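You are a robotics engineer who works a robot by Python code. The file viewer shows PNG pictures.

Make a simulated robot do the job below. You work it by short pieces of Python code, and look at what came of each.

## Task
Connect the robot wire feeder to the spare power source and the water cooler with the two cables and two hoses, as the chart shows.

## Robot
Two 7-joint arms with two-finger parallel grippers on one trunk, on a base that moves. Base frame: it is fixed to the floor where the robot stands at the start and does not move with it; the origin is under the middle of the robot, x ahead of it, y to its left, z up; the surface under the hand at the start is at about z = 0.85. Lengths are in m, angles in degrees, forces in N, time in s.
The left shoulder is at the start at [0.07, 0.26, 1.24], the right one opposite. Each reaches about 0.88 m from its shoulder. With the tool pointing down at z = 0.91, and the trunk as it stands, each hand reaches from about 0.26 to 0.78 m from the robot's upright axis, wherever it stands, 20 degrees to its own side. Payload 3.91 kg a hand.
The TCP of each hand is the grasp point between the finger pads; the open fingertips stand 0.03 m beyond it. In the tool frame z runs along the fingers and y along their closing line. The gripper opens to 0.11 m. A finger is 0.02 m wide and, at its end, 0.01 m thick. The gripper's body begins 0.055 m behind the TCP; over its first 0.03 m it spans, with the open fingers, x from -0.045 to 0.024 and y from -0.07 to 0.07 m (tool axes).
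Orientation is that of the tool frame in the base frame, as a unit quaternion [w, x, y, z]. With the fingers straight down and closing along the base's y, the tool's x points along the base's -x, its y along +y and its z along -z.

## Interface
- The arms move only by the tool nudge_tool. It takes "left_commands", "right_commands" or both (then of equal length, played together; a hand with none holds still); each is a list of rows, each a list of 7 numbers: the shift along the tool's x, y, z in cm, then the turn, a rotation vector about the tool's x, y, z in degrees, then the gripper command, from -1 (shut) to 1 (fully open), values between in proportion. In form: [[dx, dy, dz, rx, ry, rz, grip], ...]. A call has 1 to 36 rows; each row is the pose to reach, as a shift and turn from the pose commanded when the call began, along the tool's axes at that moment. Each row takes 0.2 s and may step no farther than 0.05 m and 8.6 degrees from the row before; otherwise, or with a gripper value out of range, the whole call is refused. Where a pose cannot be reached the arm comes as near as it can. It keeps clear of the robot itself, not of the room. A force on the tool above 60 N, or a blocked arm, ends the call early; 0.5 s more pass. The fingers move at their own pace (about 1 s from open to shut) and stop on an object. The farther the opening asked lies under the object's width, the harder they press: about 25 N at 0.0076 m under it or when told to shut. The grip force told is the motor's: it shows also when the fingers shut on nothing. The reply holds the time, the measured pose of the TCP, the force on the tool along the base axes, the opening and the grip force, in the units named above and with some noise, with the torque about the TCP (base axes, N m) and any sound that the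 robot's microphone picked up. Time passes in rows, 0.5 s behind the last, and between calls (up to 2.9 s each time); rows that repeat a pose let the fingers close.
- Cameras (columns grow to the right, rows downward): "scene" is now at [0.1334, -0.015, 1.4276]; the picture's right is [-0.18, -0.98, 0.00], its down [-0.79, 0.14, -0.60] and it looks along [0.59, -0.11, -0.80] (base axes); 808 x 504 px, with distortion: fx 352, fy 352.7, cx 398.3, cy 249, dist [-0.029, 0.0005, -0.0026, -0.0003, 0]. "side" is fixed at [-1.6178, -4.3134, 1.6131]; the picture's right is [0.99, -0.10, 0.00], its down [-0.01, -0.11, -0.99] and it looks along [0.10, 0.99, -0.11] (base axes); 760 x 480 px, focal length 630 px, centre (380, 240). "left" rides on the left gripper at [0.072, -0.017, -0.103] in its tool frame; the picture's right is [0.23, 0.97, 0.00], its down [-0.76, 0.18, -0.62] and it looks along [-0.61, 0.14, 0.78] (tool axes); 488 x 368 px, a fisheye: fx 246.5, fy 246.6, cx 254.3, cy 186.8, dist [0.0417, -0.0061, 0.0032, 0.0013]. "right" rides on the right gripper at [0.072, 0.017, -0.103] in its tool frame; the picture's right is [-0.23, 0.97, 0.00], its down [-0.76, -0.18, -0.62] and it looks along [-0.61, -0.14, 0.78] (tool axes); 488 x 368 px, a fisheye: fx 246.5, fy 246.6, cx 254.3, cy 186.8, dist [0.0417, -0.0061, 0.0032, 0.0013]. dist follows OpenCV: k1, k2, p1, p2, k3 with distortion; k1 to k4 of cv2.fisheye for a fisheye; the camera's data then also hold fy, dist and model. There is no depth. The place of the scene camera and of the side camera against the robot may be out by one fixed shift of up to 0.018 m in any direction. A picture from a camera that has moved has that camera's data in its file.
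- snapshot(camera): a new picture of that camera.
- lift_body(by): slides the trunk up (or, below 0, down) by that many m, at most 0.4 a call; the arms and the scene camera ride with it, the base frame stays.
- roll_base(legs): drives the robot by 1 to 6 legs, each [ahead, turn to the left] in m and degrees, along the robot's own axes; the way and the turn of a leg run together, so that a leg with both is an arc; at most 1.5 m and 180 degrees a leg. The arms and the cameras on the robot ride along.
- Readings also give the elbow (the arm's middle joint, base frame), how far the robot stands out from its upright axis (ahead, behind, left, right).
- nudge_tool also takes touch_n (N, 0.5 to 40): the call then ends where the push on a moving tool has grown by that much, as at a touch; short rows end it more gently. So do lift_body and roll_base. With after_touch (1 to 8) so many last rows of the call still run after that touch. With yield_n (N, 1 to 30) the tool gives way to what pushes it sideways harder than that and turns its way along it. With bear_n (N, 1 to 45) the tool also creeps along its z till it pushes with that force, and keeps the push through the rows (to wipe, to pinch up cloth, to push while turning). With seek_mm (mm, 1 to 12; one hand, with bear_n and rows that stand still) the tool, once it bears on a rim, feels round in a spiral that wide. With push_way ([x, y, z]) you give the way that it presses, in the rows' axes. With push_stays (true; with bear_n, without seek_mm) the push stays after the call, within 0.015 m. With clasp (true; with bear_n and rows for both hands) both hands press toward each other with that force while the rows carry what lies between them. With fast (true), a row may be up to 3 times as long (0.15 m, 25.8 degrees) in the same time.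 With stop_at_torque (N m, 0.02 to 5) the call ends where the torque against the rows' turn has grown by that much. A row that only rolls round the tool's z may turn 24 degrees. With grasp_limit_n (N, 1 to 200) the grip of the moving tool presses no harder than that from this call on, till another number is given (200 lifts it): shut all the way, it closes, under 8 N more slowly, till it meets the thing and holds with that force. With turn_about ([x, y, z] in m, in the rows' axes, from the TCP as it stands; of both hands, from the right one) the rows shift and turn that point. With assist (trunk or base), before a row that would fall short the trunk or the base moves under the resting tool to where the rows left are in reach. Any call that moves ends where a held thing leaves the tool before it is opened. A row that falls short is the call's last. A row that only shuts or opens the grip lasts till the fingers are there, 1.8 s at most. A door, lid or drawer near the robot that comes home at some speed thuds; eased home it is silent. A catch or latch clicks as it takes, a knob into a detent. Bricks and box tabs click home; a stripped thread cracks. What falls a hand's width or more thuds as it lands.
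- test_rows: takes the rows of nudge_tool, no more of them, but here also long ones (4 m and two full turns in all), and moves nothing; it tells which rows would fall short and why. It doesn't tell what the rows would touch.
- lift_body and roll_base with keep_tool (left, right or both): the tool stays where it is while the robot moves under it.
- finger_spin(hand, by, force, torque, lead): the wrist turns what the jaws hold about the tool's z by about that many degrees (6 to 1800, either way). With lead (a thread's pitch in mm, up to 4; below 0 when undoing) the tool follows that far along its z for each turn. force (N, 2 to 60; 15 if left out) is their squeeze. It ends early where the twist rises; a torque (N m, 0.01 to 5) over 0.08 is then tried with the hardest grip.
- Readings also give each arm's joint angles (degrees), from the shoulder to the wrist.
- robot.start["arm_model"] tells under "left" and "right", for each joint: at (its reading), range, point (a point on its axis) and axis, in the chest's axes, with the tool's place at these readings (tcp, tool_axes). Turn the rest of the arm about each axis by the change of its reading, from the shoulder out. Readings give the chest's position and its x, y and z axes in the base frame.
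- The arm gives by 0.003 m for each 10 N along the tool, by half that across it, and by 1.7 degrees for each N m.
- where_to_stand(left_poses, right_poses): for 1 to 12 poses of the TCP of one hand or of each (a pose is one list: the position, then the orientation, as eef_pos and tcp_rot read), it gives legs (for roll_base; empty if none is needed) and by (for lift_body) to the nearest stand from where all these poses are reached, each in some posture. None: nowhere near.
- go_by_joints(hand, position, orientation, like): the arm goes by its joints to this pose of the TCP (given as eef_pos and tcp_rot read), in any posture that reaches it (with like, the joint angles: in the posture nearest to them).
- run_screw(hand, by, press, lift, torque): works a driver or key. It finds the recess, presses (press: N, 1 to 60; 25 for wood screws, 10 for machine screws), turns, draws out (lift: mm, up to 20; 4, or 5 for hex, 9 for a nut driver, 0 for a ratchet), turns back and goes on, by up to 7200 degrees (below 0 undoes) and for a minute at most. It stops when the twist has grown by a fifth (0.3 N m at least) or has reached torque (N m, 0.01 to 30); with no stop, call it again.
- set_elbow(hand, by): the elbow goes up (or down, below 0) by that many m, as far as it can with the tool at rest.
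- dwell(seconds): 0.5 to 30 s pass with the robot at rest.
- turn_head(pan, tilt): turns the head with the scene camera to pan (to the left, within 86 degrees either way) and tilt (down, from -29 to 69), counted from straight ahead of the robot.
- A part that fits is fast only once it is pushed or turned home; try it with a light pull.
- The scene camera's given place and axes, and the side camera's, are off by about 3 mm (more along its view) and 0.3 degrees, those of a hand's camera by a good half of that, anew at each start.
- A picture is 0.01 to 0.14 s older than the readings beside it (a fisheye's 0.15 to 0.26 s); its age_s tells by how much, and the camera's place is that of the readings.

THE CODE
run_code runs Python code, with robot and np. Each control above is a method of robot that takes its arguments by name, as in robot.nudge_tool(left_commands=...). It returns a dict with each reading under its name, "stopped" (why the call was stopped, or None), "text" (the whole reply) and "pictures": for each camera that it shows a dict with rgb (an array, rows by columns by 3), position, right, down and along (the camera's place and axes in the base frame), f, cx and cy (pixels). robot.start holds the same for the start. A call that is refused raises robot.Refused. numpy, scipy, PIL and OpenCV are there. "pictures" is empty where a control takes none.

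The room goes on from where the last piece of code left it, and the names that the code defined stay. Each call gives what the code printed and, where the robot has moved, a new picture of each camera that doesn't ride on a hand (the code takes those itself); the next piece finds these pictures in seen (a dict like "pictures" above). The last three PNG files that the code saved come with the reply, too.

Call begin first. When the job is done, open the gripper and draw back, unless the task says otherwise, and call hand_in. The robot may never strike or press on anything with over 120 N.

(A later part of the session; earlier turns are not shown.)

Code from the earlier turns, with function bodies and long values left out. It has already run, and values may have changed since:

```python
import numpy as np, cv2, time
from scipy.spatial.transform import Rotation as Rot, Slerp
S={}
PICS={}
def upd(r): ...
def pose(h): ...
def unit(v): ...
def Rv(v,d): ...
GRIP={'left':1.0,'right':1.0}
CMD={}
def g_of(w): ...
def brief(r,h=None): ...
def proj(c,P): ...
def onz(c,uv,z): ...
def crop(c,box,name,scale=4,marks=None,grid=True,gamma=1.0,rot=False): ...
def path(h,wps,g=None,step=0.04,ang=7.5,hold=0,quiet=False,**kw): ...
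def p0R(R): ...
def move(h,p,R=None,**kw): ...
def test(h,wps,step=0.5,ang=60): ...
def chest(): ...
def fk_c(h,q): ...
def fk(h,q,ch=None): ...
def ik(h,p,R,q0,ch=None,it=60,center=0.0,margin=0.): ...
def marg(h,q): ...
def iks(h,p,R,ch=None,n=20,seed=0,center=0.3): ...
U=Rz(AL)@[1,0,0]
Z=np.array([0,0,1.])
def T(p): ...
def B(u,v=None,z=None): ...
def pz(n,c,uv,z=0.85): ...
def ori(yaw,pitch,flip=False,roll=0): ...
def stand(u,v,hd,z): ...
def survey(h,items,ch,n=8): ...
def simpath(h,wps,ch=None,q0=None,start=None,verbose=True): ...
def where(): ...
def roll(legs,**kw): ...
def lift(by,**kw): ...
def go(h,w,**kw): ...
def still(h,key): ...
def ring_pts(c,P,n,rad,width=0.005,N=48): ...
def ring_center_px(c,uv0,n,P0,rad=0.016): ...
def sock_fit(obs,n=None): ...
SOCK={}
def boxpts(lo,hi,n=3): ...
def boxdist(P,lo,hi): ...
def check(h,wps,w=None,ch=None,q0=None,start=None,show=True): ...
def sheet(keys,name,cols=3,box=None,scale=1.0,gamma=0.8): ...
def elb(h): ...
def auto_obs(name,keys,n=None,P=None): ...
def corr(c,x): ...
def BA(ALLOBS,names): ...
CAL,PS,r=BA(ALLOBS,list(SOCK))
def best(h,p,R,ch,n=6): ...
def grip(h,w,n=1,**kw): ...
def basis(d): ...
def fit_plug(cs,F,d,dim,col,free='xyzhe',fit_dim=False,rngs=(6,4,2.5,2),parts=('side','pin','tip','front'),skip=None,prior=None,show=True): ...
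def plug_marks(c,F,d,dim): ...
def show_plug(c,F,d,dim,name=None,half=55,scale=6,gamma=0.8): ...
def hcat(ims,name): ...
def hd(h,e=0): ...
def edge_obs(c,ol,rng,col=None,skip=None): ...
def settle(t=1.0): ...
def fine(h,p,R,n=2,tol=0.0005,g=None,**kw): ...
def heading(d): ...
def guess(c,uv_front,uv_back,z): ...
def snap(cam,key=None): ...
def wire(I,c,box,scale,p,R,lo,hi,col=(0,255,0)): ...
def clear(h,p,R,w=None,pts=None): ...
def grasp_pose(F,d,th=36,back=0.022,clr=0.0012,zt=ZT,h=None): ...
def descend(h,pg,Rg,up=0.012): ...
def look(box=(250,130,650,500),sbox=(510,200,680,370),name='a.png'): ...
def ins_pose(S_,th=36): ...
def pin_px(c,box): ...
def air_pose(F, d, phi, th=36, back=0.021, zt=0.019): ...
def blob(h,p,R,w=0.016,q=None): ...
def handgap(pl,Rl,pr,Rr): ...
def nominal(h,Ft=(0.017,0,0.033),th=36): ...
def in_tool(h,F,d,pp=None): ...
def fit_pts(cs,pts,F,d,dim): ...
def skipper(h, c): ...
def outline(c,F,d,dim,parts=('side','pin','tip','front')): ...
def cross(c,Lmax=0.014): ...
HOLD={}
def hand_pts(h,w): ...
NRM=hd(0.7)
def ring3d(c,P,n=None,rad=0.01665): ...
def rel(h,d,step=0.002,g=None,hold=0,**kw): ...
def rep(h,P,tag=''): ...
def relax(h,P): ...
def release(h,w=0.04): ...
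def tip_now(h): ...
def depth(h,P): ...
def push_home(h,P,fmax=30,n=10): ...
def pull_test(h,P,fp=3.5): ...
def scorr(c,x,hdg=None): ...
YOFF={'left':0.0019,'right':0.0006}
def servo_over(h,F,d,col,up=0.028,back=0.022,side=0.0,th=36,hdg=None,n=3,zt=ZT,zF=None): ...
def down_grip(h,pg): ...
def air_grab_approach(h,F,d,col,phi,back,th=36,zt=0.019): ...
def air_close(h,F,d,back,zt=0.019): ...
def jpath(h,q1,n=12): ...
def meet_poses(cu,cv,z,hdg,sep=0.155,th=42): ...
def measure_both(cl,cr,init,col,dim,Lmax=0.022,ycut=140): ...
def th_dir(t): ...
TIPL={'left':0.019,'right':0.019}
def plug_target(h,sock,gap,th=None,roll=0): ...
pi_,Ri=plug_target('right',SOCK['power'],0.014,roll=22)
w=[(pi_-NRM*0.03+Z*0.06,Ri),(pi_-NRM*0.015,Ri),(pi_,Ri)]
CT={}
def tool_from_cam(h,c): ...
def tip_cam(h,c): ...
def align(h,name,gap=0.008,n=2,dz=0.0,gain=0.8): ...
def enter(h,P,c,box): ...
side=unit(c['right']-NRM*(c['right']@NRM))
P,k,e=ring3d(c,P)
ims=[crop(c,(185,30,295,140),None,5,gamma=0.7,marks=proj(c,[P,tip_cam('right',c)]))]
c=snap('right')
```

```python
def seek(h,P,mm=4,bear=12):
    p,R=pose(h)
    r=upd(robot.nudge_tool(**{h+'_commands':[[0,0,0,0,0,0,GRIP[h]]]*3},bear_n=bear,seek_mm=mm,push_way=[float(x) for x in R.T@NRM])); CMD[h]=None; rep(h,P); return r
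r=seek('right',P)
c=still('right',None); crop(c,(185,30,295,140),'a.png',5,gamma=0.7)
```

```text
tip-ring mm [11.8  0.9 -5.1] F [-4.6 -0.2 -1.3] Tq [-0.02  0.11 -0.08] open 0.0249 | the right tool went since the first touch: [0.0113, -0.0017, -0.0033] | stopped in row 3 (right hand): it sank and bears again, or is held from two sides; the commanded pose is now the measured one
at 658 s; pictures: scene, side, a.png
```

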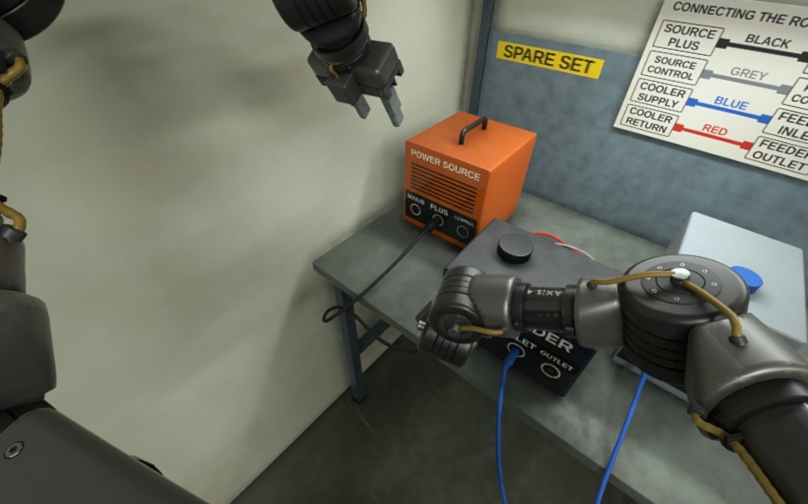

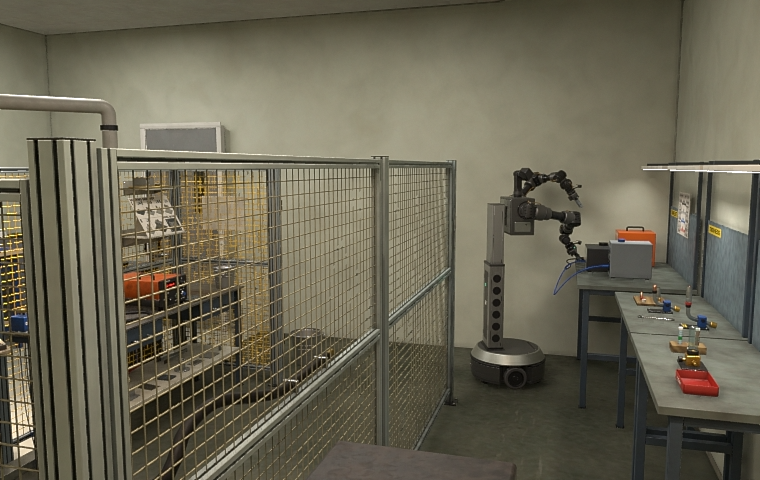

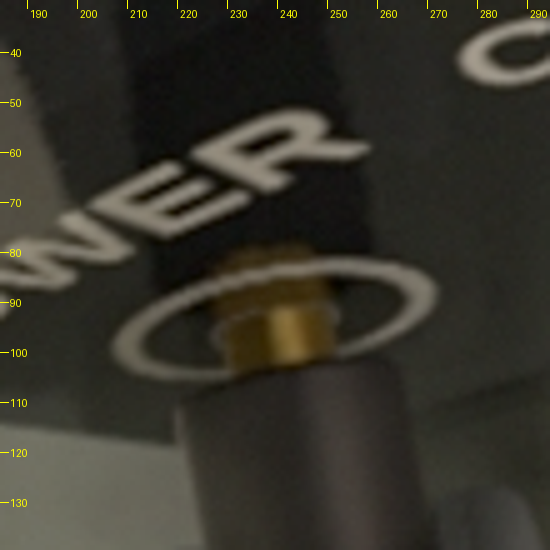

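```python
ok=push_home('right',P,fmax=32); print(ok)
if ok:
    c1=pull_test('right',P); release('right',0.05); c2=still('right','q2')
    hcat([crop(c,(185,55,305,175),None,4,gamma=0.7) for c in(c1,c2)],'a.png')
```

```text
tip-ring mm [11.7  0.9 -5.1] F [-9.2 -0.8 -2.3] Tq [ 0.03  0.13 -0.11] open 0.0249 | 
 tip-ring mm [11.8  0.8 -5.1] F [-13.7  -2.4  -0.5] Tq [-0.02  0.06 -0.18] open 0.0249 | 
 tip-ring mm [10.   2.  -5.8] F [-18.5  -4.7  -1.5] Tq [-0.05  0.24 -0.24] open 0.0249 | 
 tip-ring mm [12.   1.4 -5.3] F [-21.2  -3.6  -0.4] Tq [-0.01  0.25 -0.18] open 0.0249 | 
 tip-ring mm [13.   2.1 -5.7] F [-24.9  -5.4  -0.3] Tq [-0.07  0.35 -0.23] open 0.0249 | 
 tip-ring mm [17.   1.  -5.5] F [-23.2  -6.4  -0.4] Tq [-0.08  0.46 -0.21] open 0.0249 | heard: snap
home tip-ring mm [17.4  0.8 -5.5] F [-28.3  -7.5  -1.3] Tq [-0.07  0.61 -0.12] open 0.0249 | 
True
pull tip-ring mm [17.6  0.4 -4.8] F [1.2 0.2 4.1] Tq [0.01 0.22 0.06] open 0.0249 | 
relaxed tip-ring mm [17.5  0.5 -4.7] F [-3.2 -2.3  0.7] Tq [-0.01  0.2  -0.04] open 0.0249 | 
t=682.1 stopped=None
  right p=[0.3985, 0.3263, 0.9237] q=[-0.128, 0.91, -0.222, 0.325] F=[0.8, 0.4, 0.1] T=[-0.01, 0.0, 0.03] open=0.0497 gf=0.1 j=[81.2, -11.6, -114.3, 77.9, -56.5, -43.8, 20.1]
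  >> right joints allow a turn about the tool's z of: [300.0, -210.0]
opening 0.0497 gf 0.1
None
at 686 s; pictures: scene, side, a.png
```

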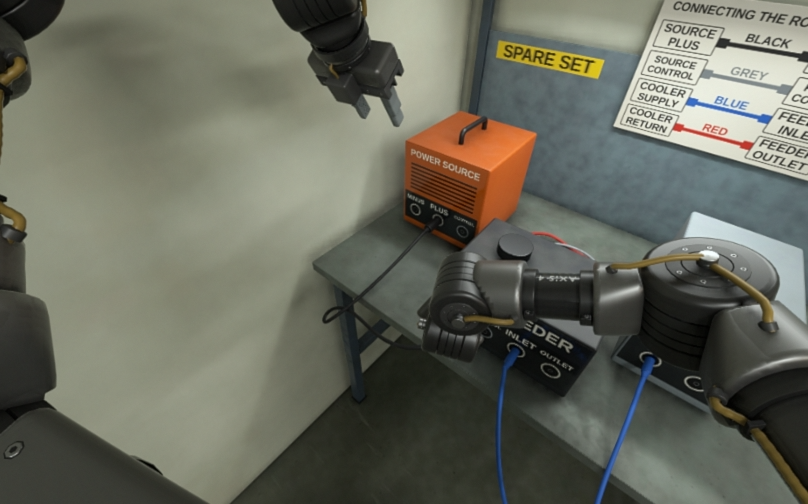

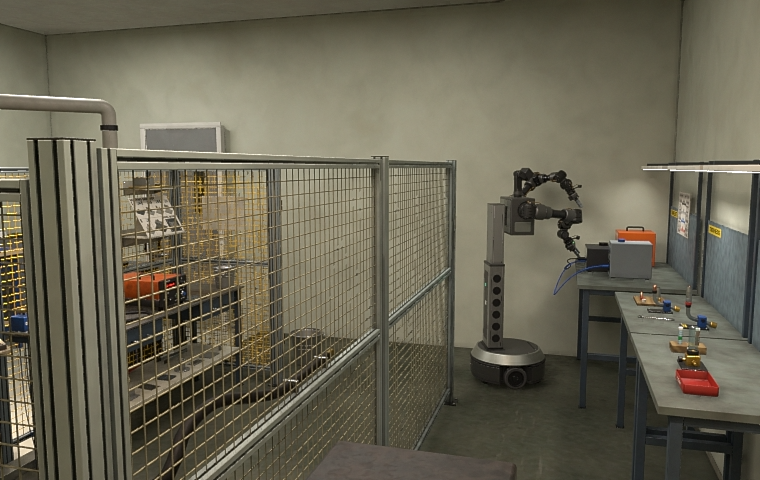

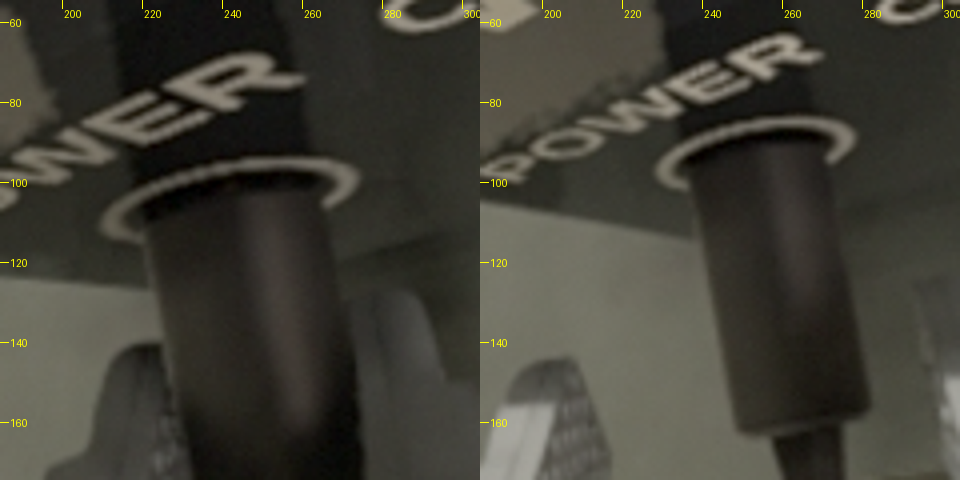

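```python
p,R=pose('right')
w=[(p+B(-0.01,-0.03,0.08),R),(B(0.22,0.2,1.15),ori(20,40)),(B(0.28,0.02,1.28),ori(15,28))]
check('right',w); simpath('right',w)
for x in w: go('right',[x],quiet=True); elb('right')
roll([[0,-19.5]]); lift(0.06)
upd(robot.turn_head(pan=8,tilt=42)); cs=snap('scene','s10')
for nm in('outlet','return','sctl'):
    r=ring_center_px(cs,proj(cs,SOCK[nm]),U,SOCK[nm],0.0166); print(nm,None if r is None else (r[0]-proj(cs,SOCK[nm])).round(1))
```

```text
clearance [(0.034, 'finger/feeder'), (0.07, 'body/feeder'), (0.088, 'cam/feeder'), (0.099, 'wrist/feeder')] q [ 145.   50. -114.  133.  -77.   10.   -7.]
   [0.223 0.41  1.043] [  99.  -10. -111.  101.  -73.  -36.   46.] minmarg 10 err [0.    0.007] elbow [0.21 0.16 1.35]
   [0.22 0.2  1.15] [ 128.    6. -122.  143.  -69.  -27.   41.] minmarg 1 err [0.    0.007] elbow [0.18 0.04 1.53]
   [0.28 0.02 1.28] [ 144.   50. -114.  133.  -78.   10.   -7.] minmarg 0 err [0.    0.011] elbow [ 0.13 -0.25  1.52]
right j [98.5, -9.5, -110.9, 100.8, -73.1, -36.4, 45.3] elbow [0.206 0.158 1.352] left extent v 0.726
right j [126.1, 7.2, -121.0, 142.3, -71.3, -28.0, 39.7] elbow [0.193 0.035 1.518] left extent v 0.726
right j [147.0, 49.2, -120.0, 132.6, -73.4, 8.8, -7.7] elbow [ 0.12  -0.248  1.528] left extent v 0.726
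t=691.8 stopped=None
  left p=[0.4917, 0.2657, 1.3267] q=[0.08, 0.919, -0.259, 0.287] F=[-0.3, 0.3, -0.4] T=[0.0, 0.0, -0.02] open=0.0501 gf=0.0 j=[132.0, 36.6, -108.9, 100.7, -70.7, 5.4, -33.0]
  right p=[0.1266, -0.2133, 1.2768] q=[0.055, 0.945, -0.219, 0.236] F=[-0.5, 0.6, 0.0] T=[-0.02, 0.01, -0.02] open=0.0497 gf=0.1 j=[147.0, 49.1, -119.9, 132.6, -73.4, 8.7, -7.7]
stand [-0.2575  0.1871 -1.6   ] chest z 1.3106
t=693.1 stopped=None
  left p=[0.4927, 0.2652, 1.3865] q=[0.08, 0.919, -0.259, 0.287] F=[0.2, -0.1, -0.5] T=[-0.01, -0.01, 0.01] open=0.0501 gf=0.1 j=[132.2, 36.5, -108.8, 100.4, -70.9, 5.7, -33.2]
  right p=[0.127, -0.2148, 1.3356] q=[0.054, 0.946, -0.219, 0.235] F=[-0.6, -0.3, 0.5] T=[0.0, 0.02, -0.02] open=0.0497 gf=0.1 j=[147.1, 49.1, -119.7, 132.3, -73.7, 9.2, -7.9]
chest z 1.3686
outlet [-0.2  0.3]
return [-0.   0.2]
sctl [-0.4  0.1]
at 694 s; pictures: scene, side
```

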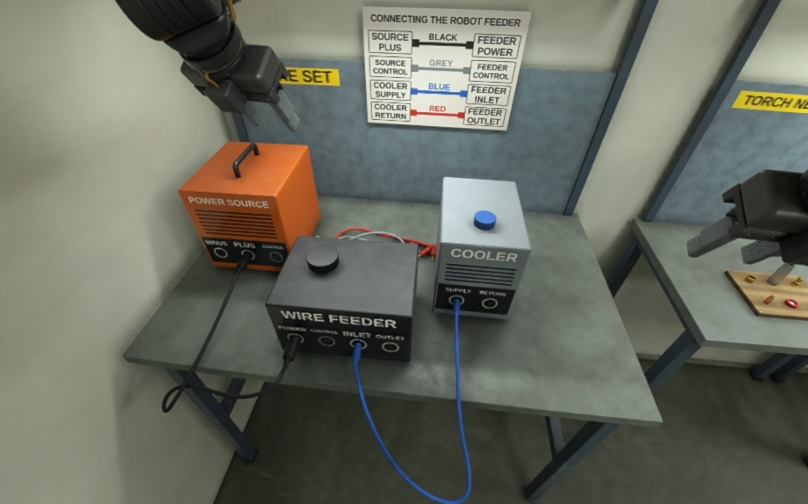

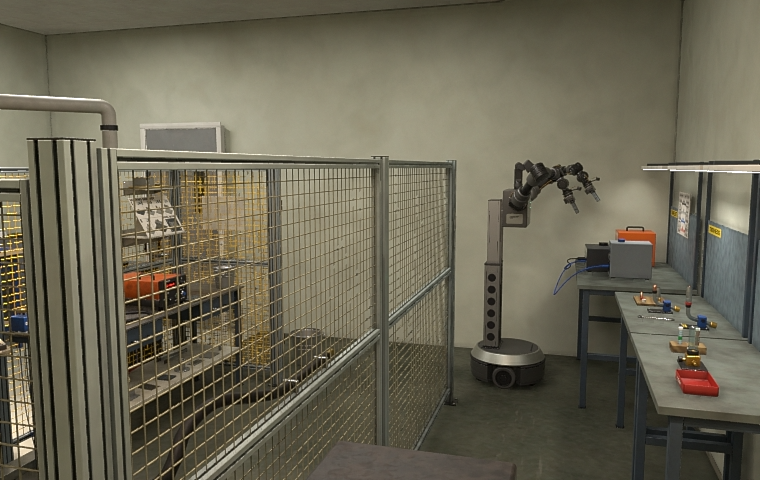

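```python
go('left',[(B(0.34,0.36,1.27),ori(-10,33))],quiet=True,g=1.0); elb('left')
roll([[0.27,0]]); 
w=[(B(0.66,0.36,1.14),ori(-10,30))]; check('left',w); go('left',w,quiet=True); elb('left')
c=still('left','t1'); crop(c,(30,0,460,260),'a.png',3.2,gamma=0.8)
```

```text
left j [120.7, 30.7, -110.2, 111.3, -66.1, -8.4, -18.2] elbow [0.12  0.604 1.536] left extent v 0.688
t=698.4 stopped=None
  left p=[0.6984, 0.1036, 1.2673] q=[0.079, 0.923, -0.26, 0.274] F=[-0.1, -1.2, -0.7] T=[-0.03, -0.01, 0.05] open=0.1097 gf=0.1 j=[120.7, 30.7, -110.2, 111.2, -66.1, -8.4, -18.3]
  right p=[0.3735, -0.3203, 1.335] q=[0.054, 0.946, -0.219, 0.235] F=[0.4, -0.3, -0.1] T=[-0.01, 0.0, -0.01] open=0.0497 gf=0.1 j=[146.9, 49.2, -119.8, 132.6, -73.6, 8.7, -7.7]
stand [ 0.0073  0.18   -1.7   ] chest z 1.3703
clearance [(0.118, 'finger/source'), (0.133, 'body/source'), (0.141, 'finger/cooler'), (0.152, 'body/feeder')] q [ 102.   30. -108.   97.  -60.  -17.  -33.]
left j [105.8, 28.2, -115.5, 98.2, -55.7, -14.9, -29.9] elbow [0.429 0.579 1.449] left extent v 0.672
at 700 s; pictures: scene, side, a.png
```

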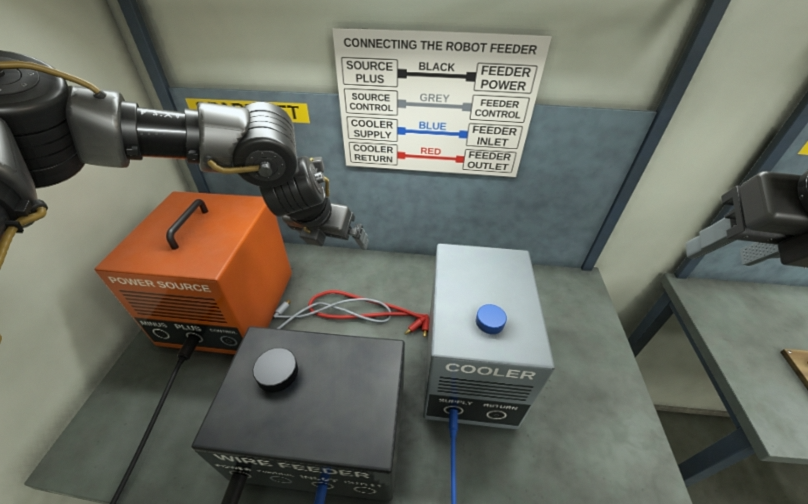

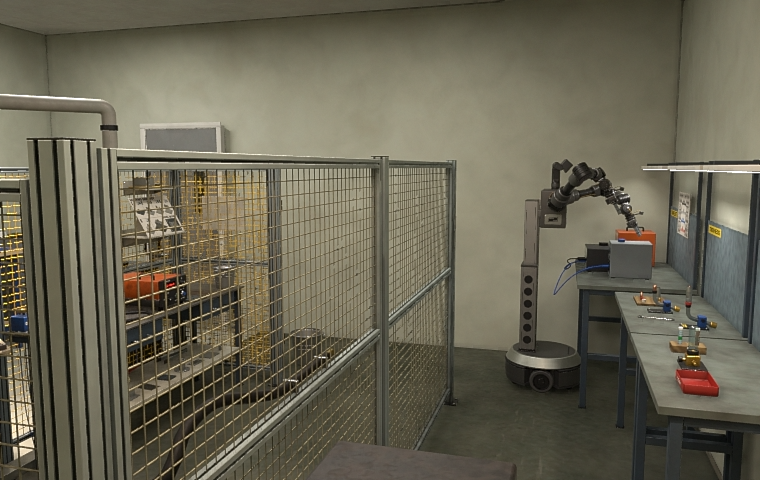

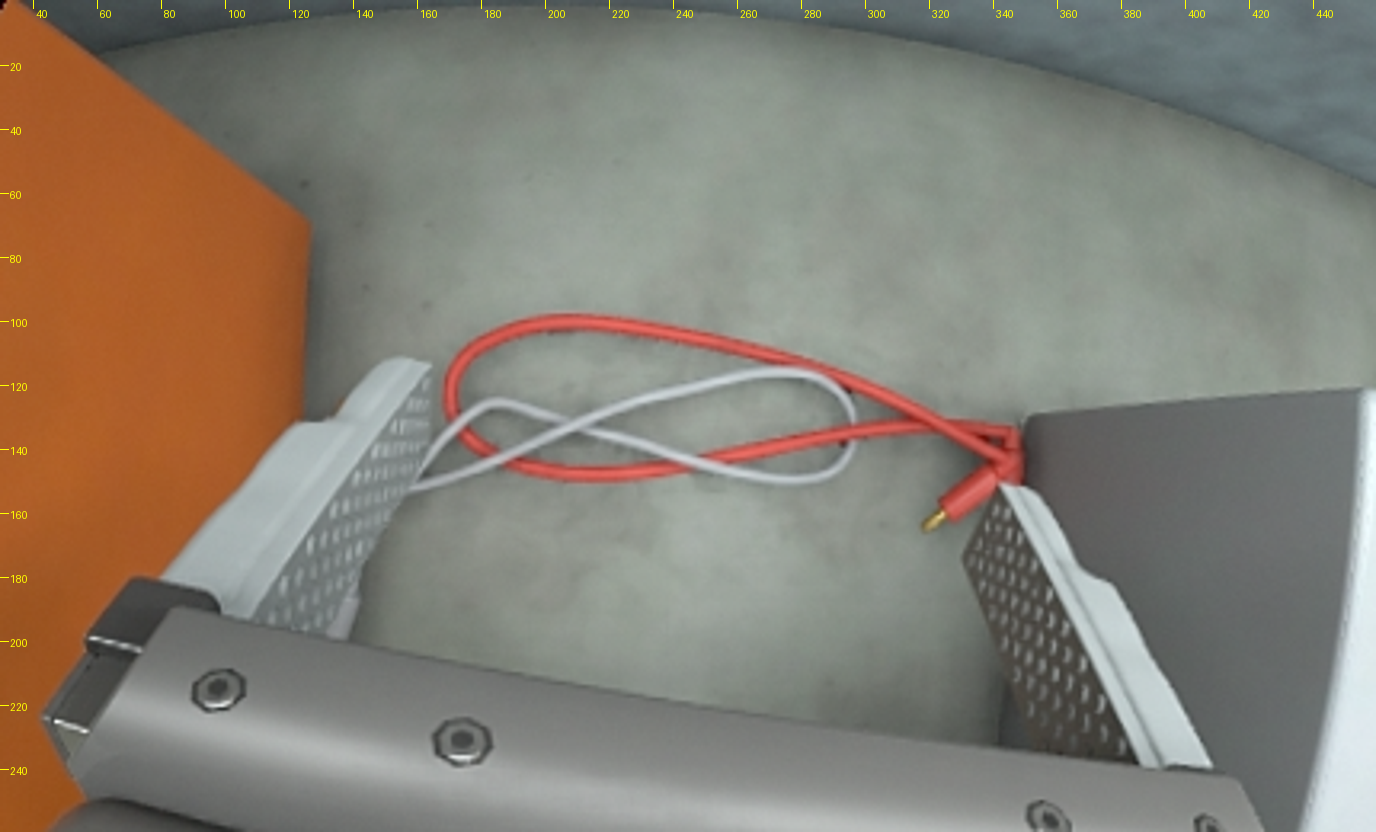

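```python
w=[(B(0.62,0.44,1.03),ori(0,15))]; check('left',w); go('left',w,quiet=True); elb('left'); c1=still('left','t2')
w=[(B(0.66,0.27,1.02),ori(-10,15))]; check('left',w); go('left',w,quiet=True); elb('left'); c2=still('left','t3')
crop(c1,(120,0,420,220),'a.png',4,gamma=0.8); crop(c2,(120,0,420,220),'b.png',4,gamma=0.8)
```

```text
clearance [(0.037, 'finger/source'), (0.047, 'body/source'), (0.059, 'body/feeder'), (0.071, 'wrist/source')] q [  91.   35. -109.   90.  -63.  -12.  -33.]
left j [97.5, 32.8, -120.4, 93.1, -56.3, -8.3, -28.9] elbow [0.422 0.61  1.394] left extent v 0.705
clearance [(0.045, 'finger/cooler'), (0.055, 'body/cooler'), (0.061, 'body/feeder'), (0.065, 'finger/source')] q [  88.   11. -107.   70.  -64.   -7.  -38.]
left j [93.4, 9.3, -118.0, 73.2, -56.3, -1.6, -31.9] elbow [0.463 0.461 1.375] left extent v 0.556
at 704 s; pictures: scene, side, a.png, b.png
```

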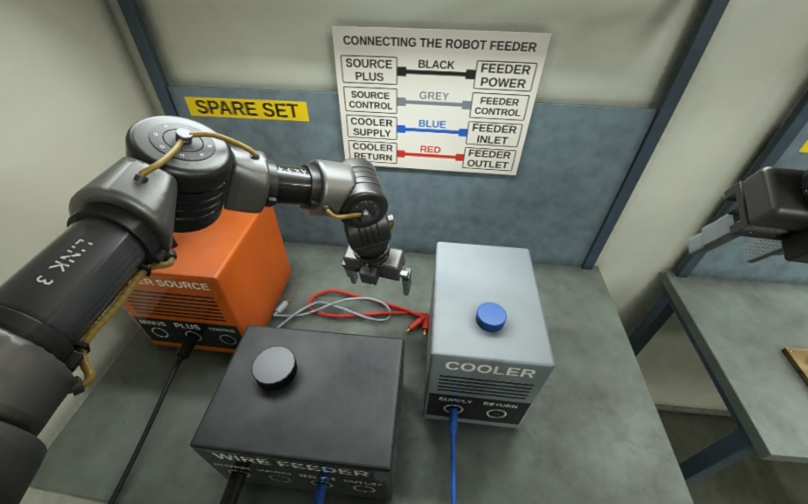

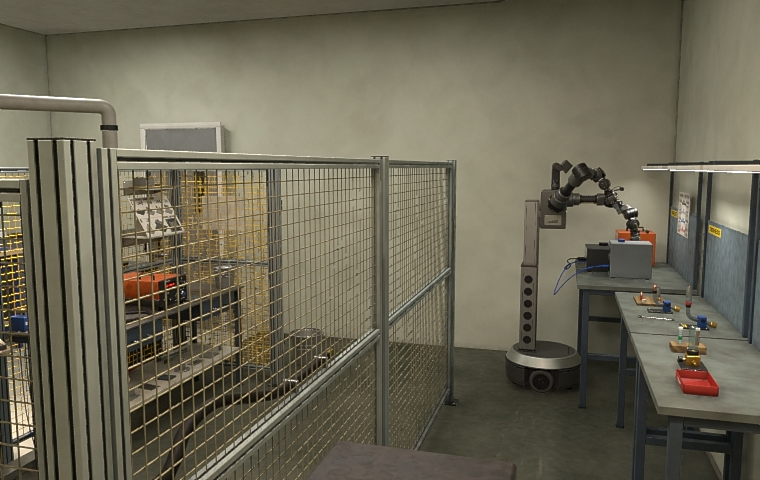

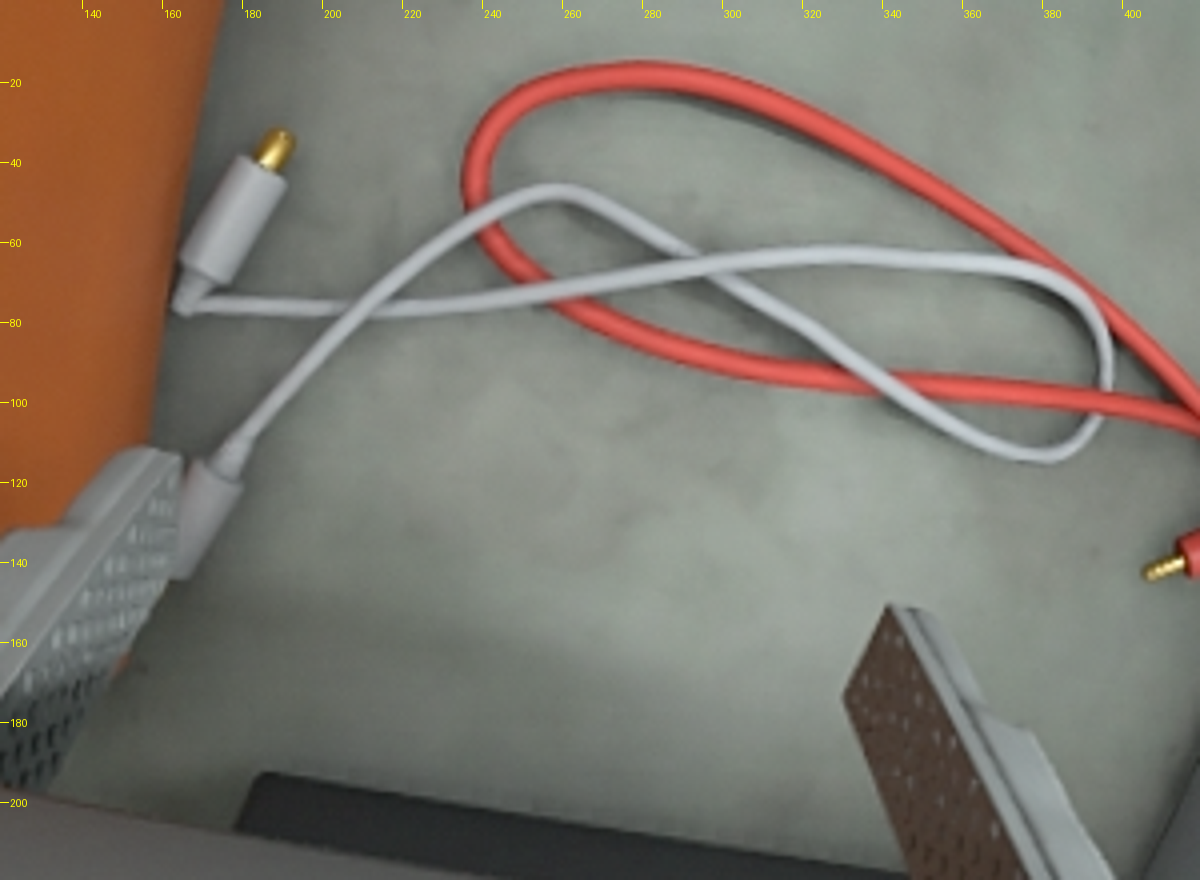

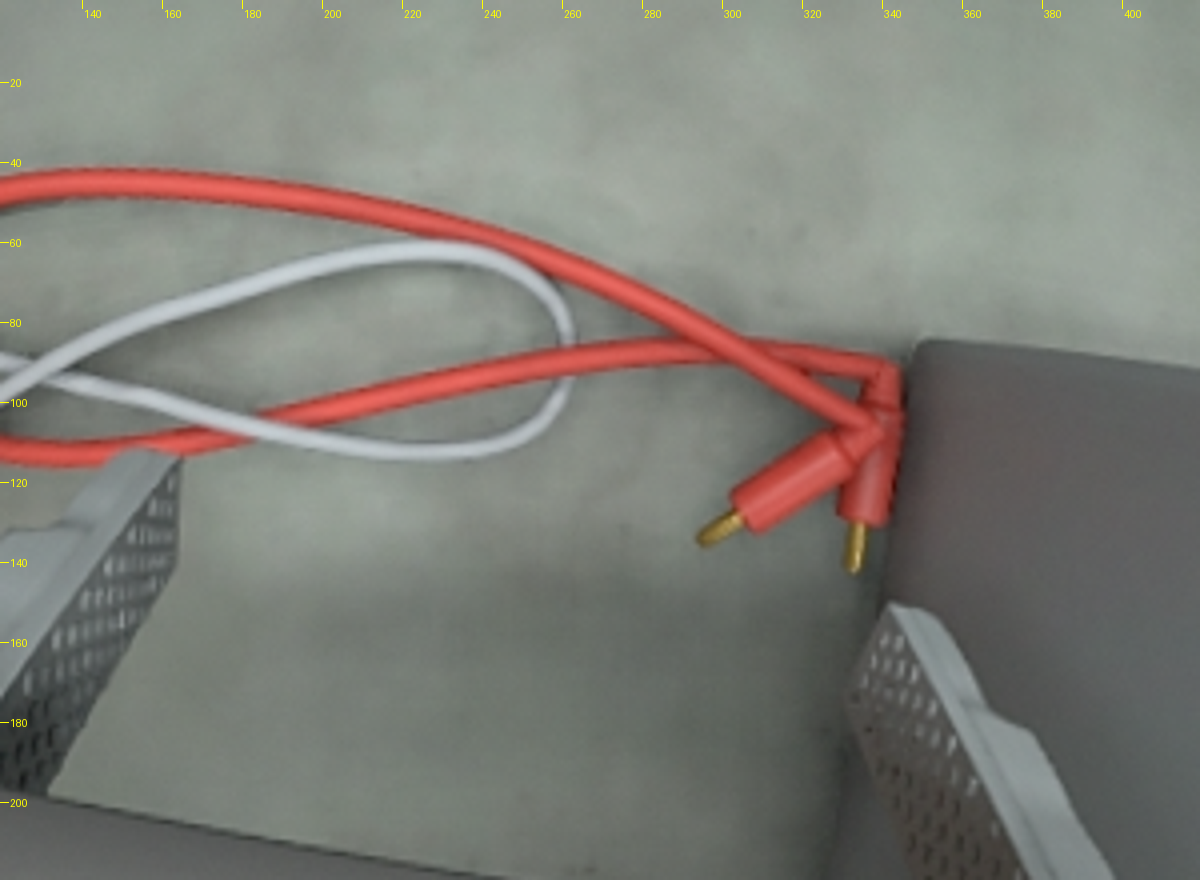

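```python
for n,uv,z in [('Gb tip',(191,32),.859),('Gb front',(185,42),.859),('Gb back',(171,67),.859),('Gb joint',(165,76),.857),('s1',(185,76),.853),('x Ga',(210,77),.853),('s2',(232,76),.855),('x red',(258,72),.862),('s3',(280,68),.862),('x self',(297,66),.862),('s4',(330,63),.86),('Ga joint',(181,108),.857),('Ga back',(173,119),.859),('Ga s',(195,92),.857),('red apex',(238,43),.854),('source side',(160,100),.85),('source side',(173,10),.85)]: pz(n,c1,uv,z)
for n,uv,z in [('Ra front',(306,128),.859),('Ra back',(330,112),.862),('Ra joint',(338,107),.87),('Rb joint',(340,91),.857),('ra1',(270,68),.86),('ra2',(225,53),.854),('rb1',(262,88),.86),('rb2',(230,93),.858),('cooler corner',(349,86),.855)]: pz(n,c2,uv,z)
```

```text
Gb tip [0.705  0.5226 0.859 ]
Gb front [0.6925 0.527  0.859 ]
Gb back [0.6613 0.5377 0.859 ]
Gb joint [0.6499 0.5436 0.857 ]
s1 [0.6533 0.5206 0.853 ]
x Ga [0.6572 0.491  0.853 ]
s2 [0.6632 0.466  0.855 ]
x red [0.6739 0.4382 0.862 ]
s3 [0.6845 0.4149 0.862 ]
x self [0.692  0.3964 0.862 ]
s4 [0.7075 0.3583 0.86  ]
Ga joint [0.6152 0.518  0.857 ]
Ga back [0.6007 0.5253 0.859 ]
Ga s [0.6368 0.5046 0.857 ]
red apex [0.7027 0.4677 0.854 ]
source side [0.6198 0.5474 0.85  ]
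source side [0.7305 0.552  0.85  ]
Ra front [0.6519 0.1962 0.859 ]
Ra back [0.6738 0.17   0.862 ]
Ra joint [0.6813 0.1641 0.87  ]
Rb joint [0.6998 0.1586 0.857 ]
ra1 [0.7172 0.2438 0.86  ]
ra2 [0.7319 0.2936 0.854 ]
rb1 [0.6944 0.2512 0.86  ]
rb2 [0.6871 0.2862 0.858 ]
cooler corner [0.7073 0.1468 0.855 ]
at 704 s; pictures: none, as the robot has not moved
```

```python
for n,uv in [('arc',(258,47)),('arc2',(272,51)),('over red',(240,53))]: pz(n,c1,uv,0.86)
w=[(B(0.70,0.36,1.03),ori(40,15)),(B(0.712,0.41,0.935),ori(90,18))]
check('left',w+[(B(0.712,0.425,0.883),ori(90,18))],w=0.02); simpath('left',w+[(B(0.712,0.425,0.883),ori(90,18))]); test('left',w+[(B(0.712,0.425,0.883),ori(90,18))])
```

```text
arc [0.7023 0.4446 0.86  ]
arc2 [0.7016 0.4282 0.86  ]
over red [0.6909 0.4627 0.86  ]
clearance [(0.001, 'finger/table'), (0.065, 'cam/source'), (0.068, 'body/cooler'), (0.071, 'body/table')] q [  77.   -3. -147.   27.  -56.   29.   50.]
   [0.7  0.36 1.03] [  88.    8. -108.   50.  -73.   -4.   -5.] minmarg 11 err [0.    0.002] elbow [0.46 0.45 1.34]
   [0.712 0.41  0.935] [  81.   -5. -147.   26.  -61.   31.   47.] minmarg 0 err [0.028 3.176] elbow [0.45 0.38 1.28]
   [0.712 0.425 0.883] [  76.   -3. -147.   26.  -55.   29.   50.] minmarg 0 err [0.039 4.694] elbow [0.44 0.39 1.25]
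left hand would fall short: row 2, 3 (row 2: joint 3 at its end (1 is at the shoulder); short by 0.034 m and 15.0 degrees; the last pose is in reach with the trunk moved by -0.05 m; with assist the robot looks for a place from which the rows are in reach)
at 704 s; pictures: scene, side
```

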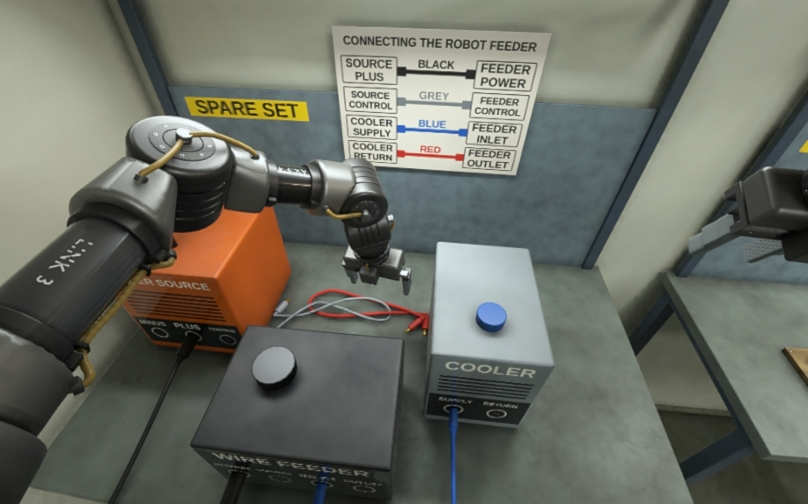

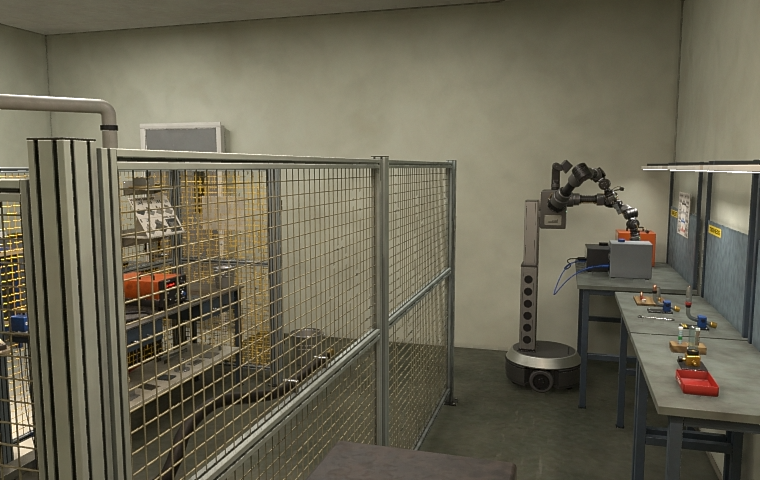

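```python
go('left',[(B(0.66,0.35,1.08),ori(10,12))],quiet=True)
lift(-0.12,keep_tool='left'); roll([[0.025,0]])
Rp=ori(90,10)
w=[(B(0.70,0.38,1.03),ori(50,10)),(B(0.703,0.43,0.935),Rp)]
check('left',w+[(B(0.703,0.435,0.883),Rp)],w=0.02); simpath('left',w+[(B(0.703,0.435,0.883),Rp)]); test('left',w+[(B(0.703,0.435,0.883),Rp)])
```

```text
t=707.9 stopped=None
  left p=[0.7384, 0.0869, 1.0816] q=[0.01, 0.989, -0.1, 0.105] F=[-0.2, -0.5, 0.0] T=[0.01, 0.0, 0.01] open=0.1097 gf=0.0 j=[110.9, 17.6, -111.9, 78.4, -75.1, 11.1, -18.0]
  right p=[0.3706, -0.3203, 1.216] q=[0.054, 0.945, -0.219, 0.236] F=[-0.7, -0.2, 0.5] T=[-0.05, -0.02, 0.0] open=0.0497 gf=0.2 j=[147.6, 49.0, -119.8, 132.1, -73.7, 9.6, -8.1]
chest z 1.2456
t=709.3 stopped=None
  left p=[0.7635, 0.0766, 1.0794] q=[0.01, 0.989, -0.1, 0.105] F=[0.0, 0.5, 0.4] T=[-0.02, 0.0, 0.04] open=0.1097 gf=0.1 j=[110.9, 17.6, -111.9, 78.3, -75.1, 11.1, -18.0]
  right p=[0.3955, -0.3302, 1.2155] q=[0.054, 0.945, -0.219, 0.235] F=[-0.3, -0.4, 0.3] T=[0.0, 0.0, 0.04] open=0.0497 gf=0.0 j=[147.6, 49.0, -119.8, 132.1, -73.7, 9.6, -8.1]
stand [ 0.0363  0.1757 -1.8   ] chest z 1.2467
clearance [(0.002, 'finger/table'), (0.036, 'cam/source'), (0.06, 'fore/source'), (0.07, 'upper/source')] q [  88.   10. -121.   43.  -73.   14.   38.]
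   [0.7  0.38 1.03] [ 107.   12. -121.   65.  -74.   17.   14.] minmarg 10 err [0.    0.004] elbow [0.48 0.48 1.34]
   [0.703 0.43  0.935] [  94.   11. -122.   49.  -76.   16.   40.] minmarg 8 err [0.    0.006] elbow [0.49 0.47 1.26]
   [0.703 0.435 0.883] [  88.   10. -120.   42.  -73.   13.   37.] minmarg 10 err [0.    0.006] elbow [0.49 0.46 1.22]
every row is in reach
at 709 s; pictures: scene, side
```

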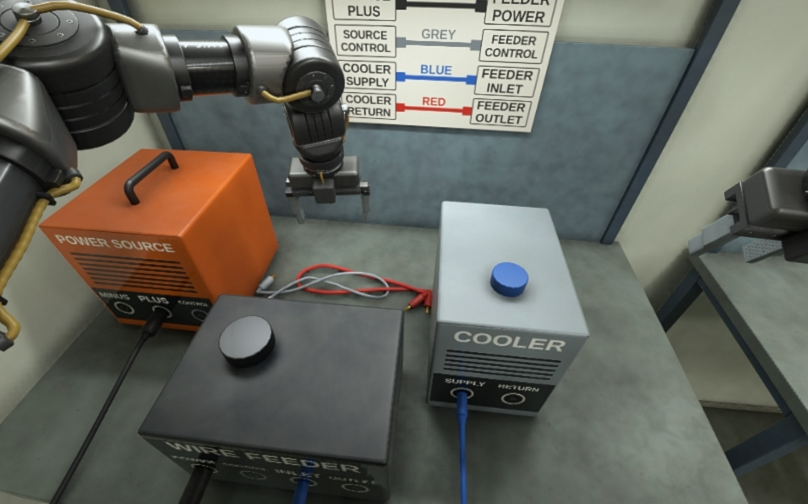

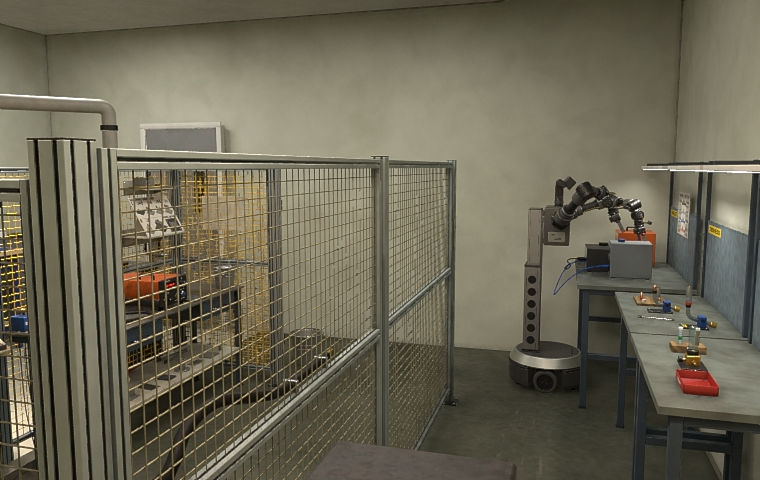

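```python
go('left',w,g=g_of(0.05),step=0.025); elb('left')
c=still('left','t4')
mk=[onz(c1,uv,0.86) for uv in[(240,53),(250,48.5),(258,47),(266,48),(272,51),(282,57)]]
crop(c,(150,20,370,230),'a.png',4.5,gamma=0.8,marks=proj(c,mk))
```

```text
t=712.1 stopped=None
  left p=[0.8107, 0.1437, 0.9344] q=[-0.05, 0.822, 0.562, 0.071] F=[-0.2, -1.1, 0.2] T=[0.01, -0.01, 0.01] open=0.0501 gf=0.0 j=[95.0, 11.2, -122.1, 49.7, -75.7, 16.3, 41.1]
  >> left joints allow a turn about the tool's z of: [230.0, -130.0]
left j [95.0, 11.2, -122.1, 49.7, -75.7, 16.3, 41.1] elbow [0.488 0.473 1.259] left extent v 0.567
at 713 s; pictures: scene, side, a.png
```

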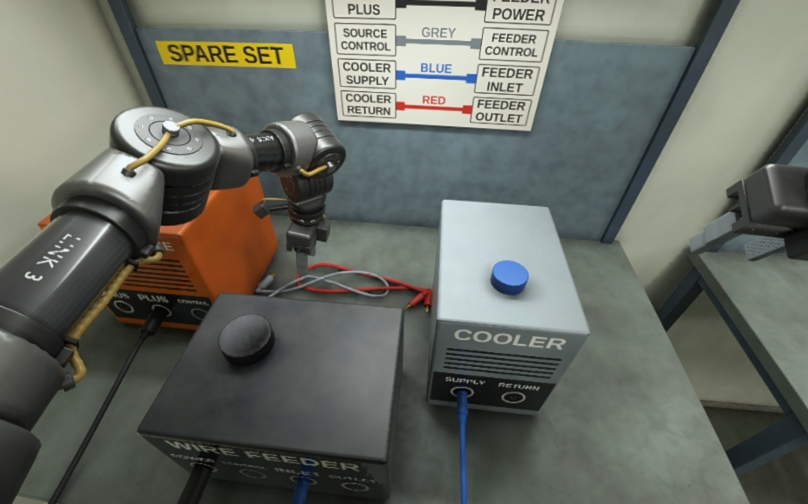

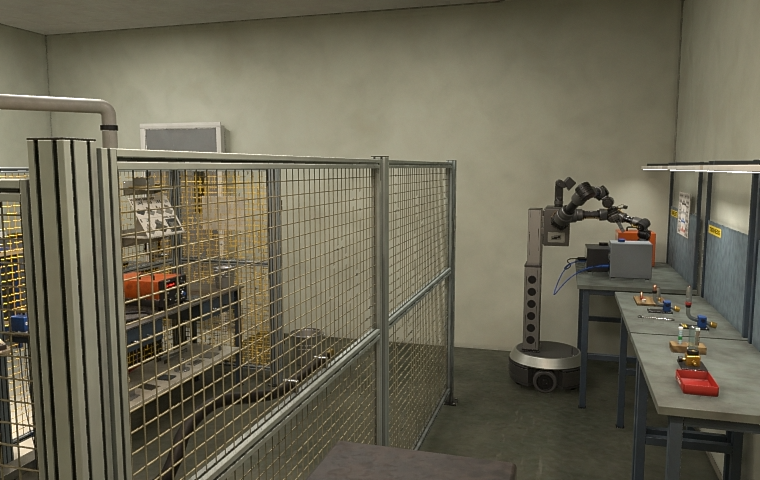

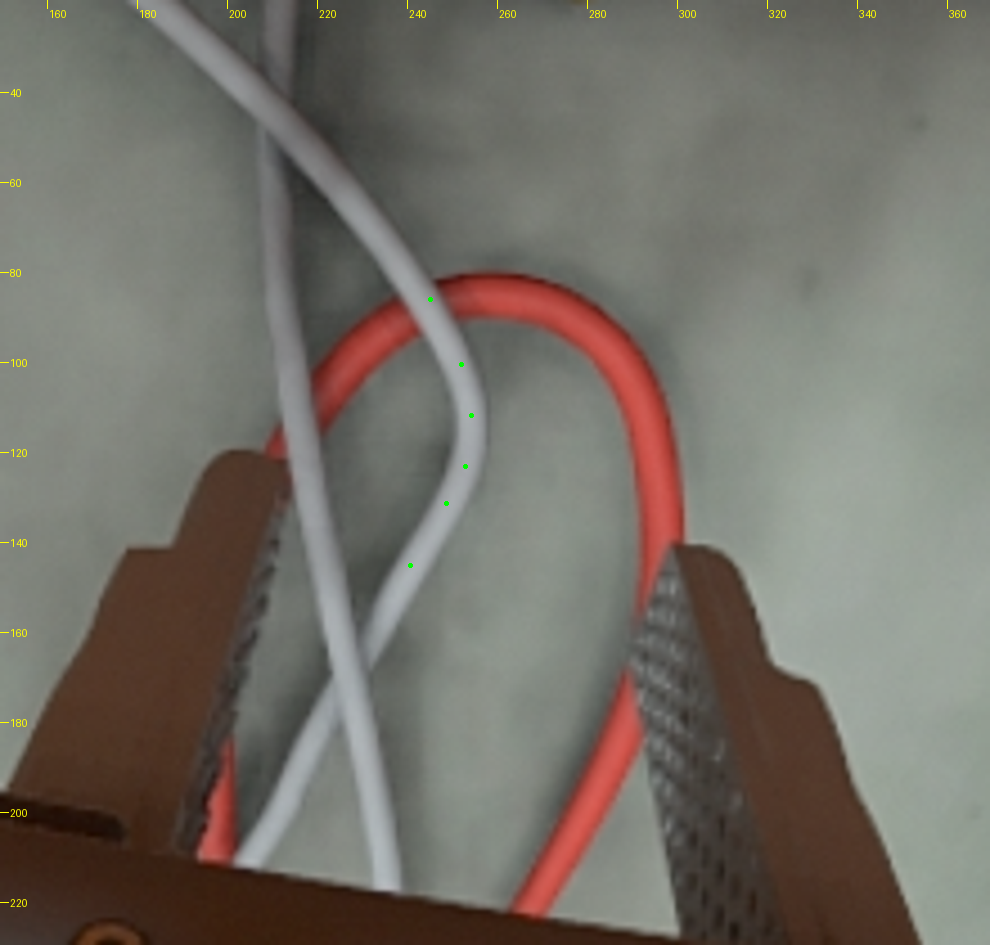

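```python
Pc=onz(c,(252.5,121),0.86); print(T(Pc))
pg=Pc-Rp[:,2]*0.0235-Rp[:,1]*YOFF['left']; pg[2]=0.8835
grip('left',0.014); settle(0.5); CMD['left']=None
move('left',pg+Z*0.025,Rp,step=0.01,quiet=True); c=still('left',None)
pt,Rt=tool_from_cam('left',c)
ims=[crop(c,(200,70,300,190),None,5,gamma=0.8,marks=proj(c,[Pc,pt+Rt@np.array([0,YOFF['left'],0.0235])-Z*(pt[2]-pg[2])]))]
print((T(pose('left')[0]-pg)*1000).round(1))
hcat(ims,'a.png')
```

```text
[0.7026 0.4371 0.86  ]
t=713.4 stopped=None
  left p=[0.8114, 0.1442, 0.9353] q=[-0.049, 0.824, 0.561, 0.071] F=[-0.3, -0.5, 0.6] T=[0.0, 0.01, 0.01] open=0.0141 gf=0.1 j=[95.1, 11.1, -122.1, 49.6, -75.6, 16.3, 40.9]
  >> left joints allow a turn about the tool's z of: [230.0, -130.0]
[-0.8 -0.3 25.2]
at 715 s; pictures: scene, side, a.png
```

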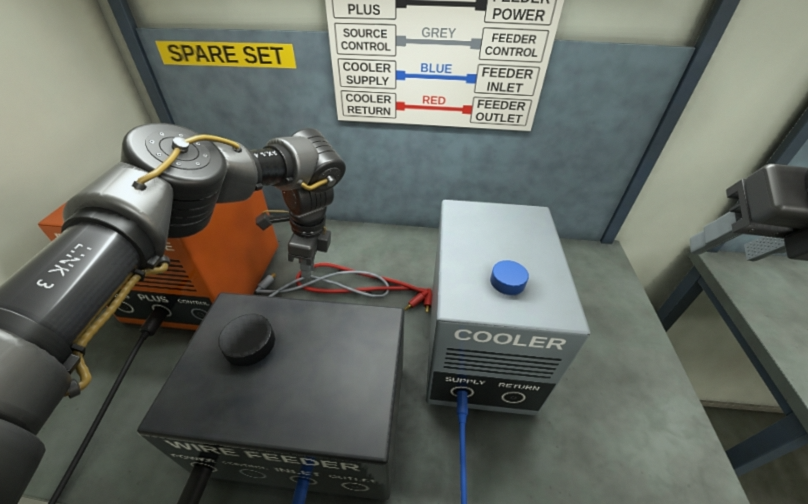

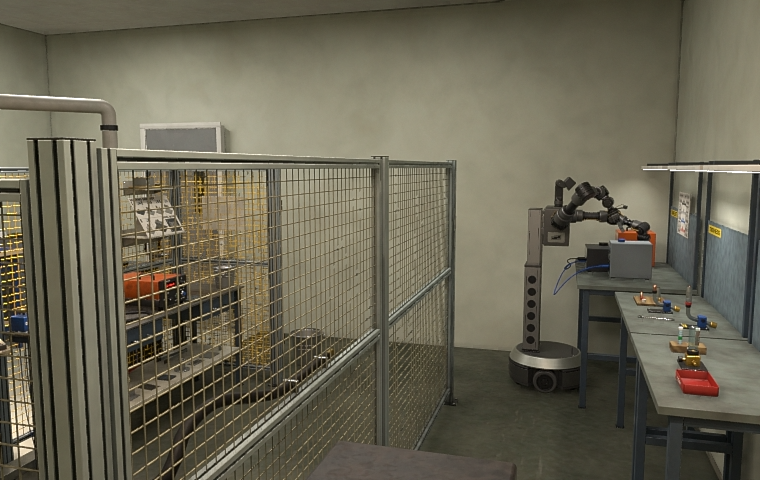

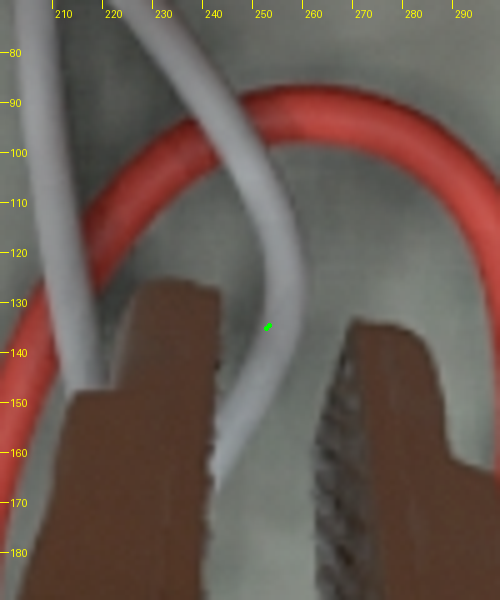

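```python
ok=down_grip('left',pg); grip('left',0); settle(0.5); c1=snap('left')
rel('left',Z*0.05,step=0.005,touch_n=6); brief(S,'left'); c2=still('left',None)
hcat([crop(c,(130,0,370,230),None,2.6,gamma=0.8) for c in(c1,c2)],'a.png')
```

```text
None err [-0.2  2.4  0.5] [0.2, -0.3, 1.7]
t=719.2 stopped=None
  left p=[0.8113, 0.1483, 0.8838] q=[-0.05, 0.824, 0.56, 0.071] F=[0.1, 0.2, 0.9] T=[-0.04, 0.02, 0.0] open=0.0056 gf=24.9 j=[89.5, 10.2, -123.0, 45.7, -71.7, 14.8, 40.2]
  >> left joints allow a turn about the tool's z of: [230.0, -140.0]
t=722.2 stopped=None
  left p=[0.8095, 0.1451, 0.9335] q=[-0.05, 0.824, 0.56, 0.071] F=[0.1, 0.4, -1.5] T=[-0.03, 0.02, 0.02] open=0.0053 gf=24.5 j=[94.6, 11.8, -120.8, 50.1, -76.1, 14.9, 40.7]
  >> left joints allow a turn about the tool's z of: [230.0, -130.0]
at 723 s; pictures: scene, side, a.png
```

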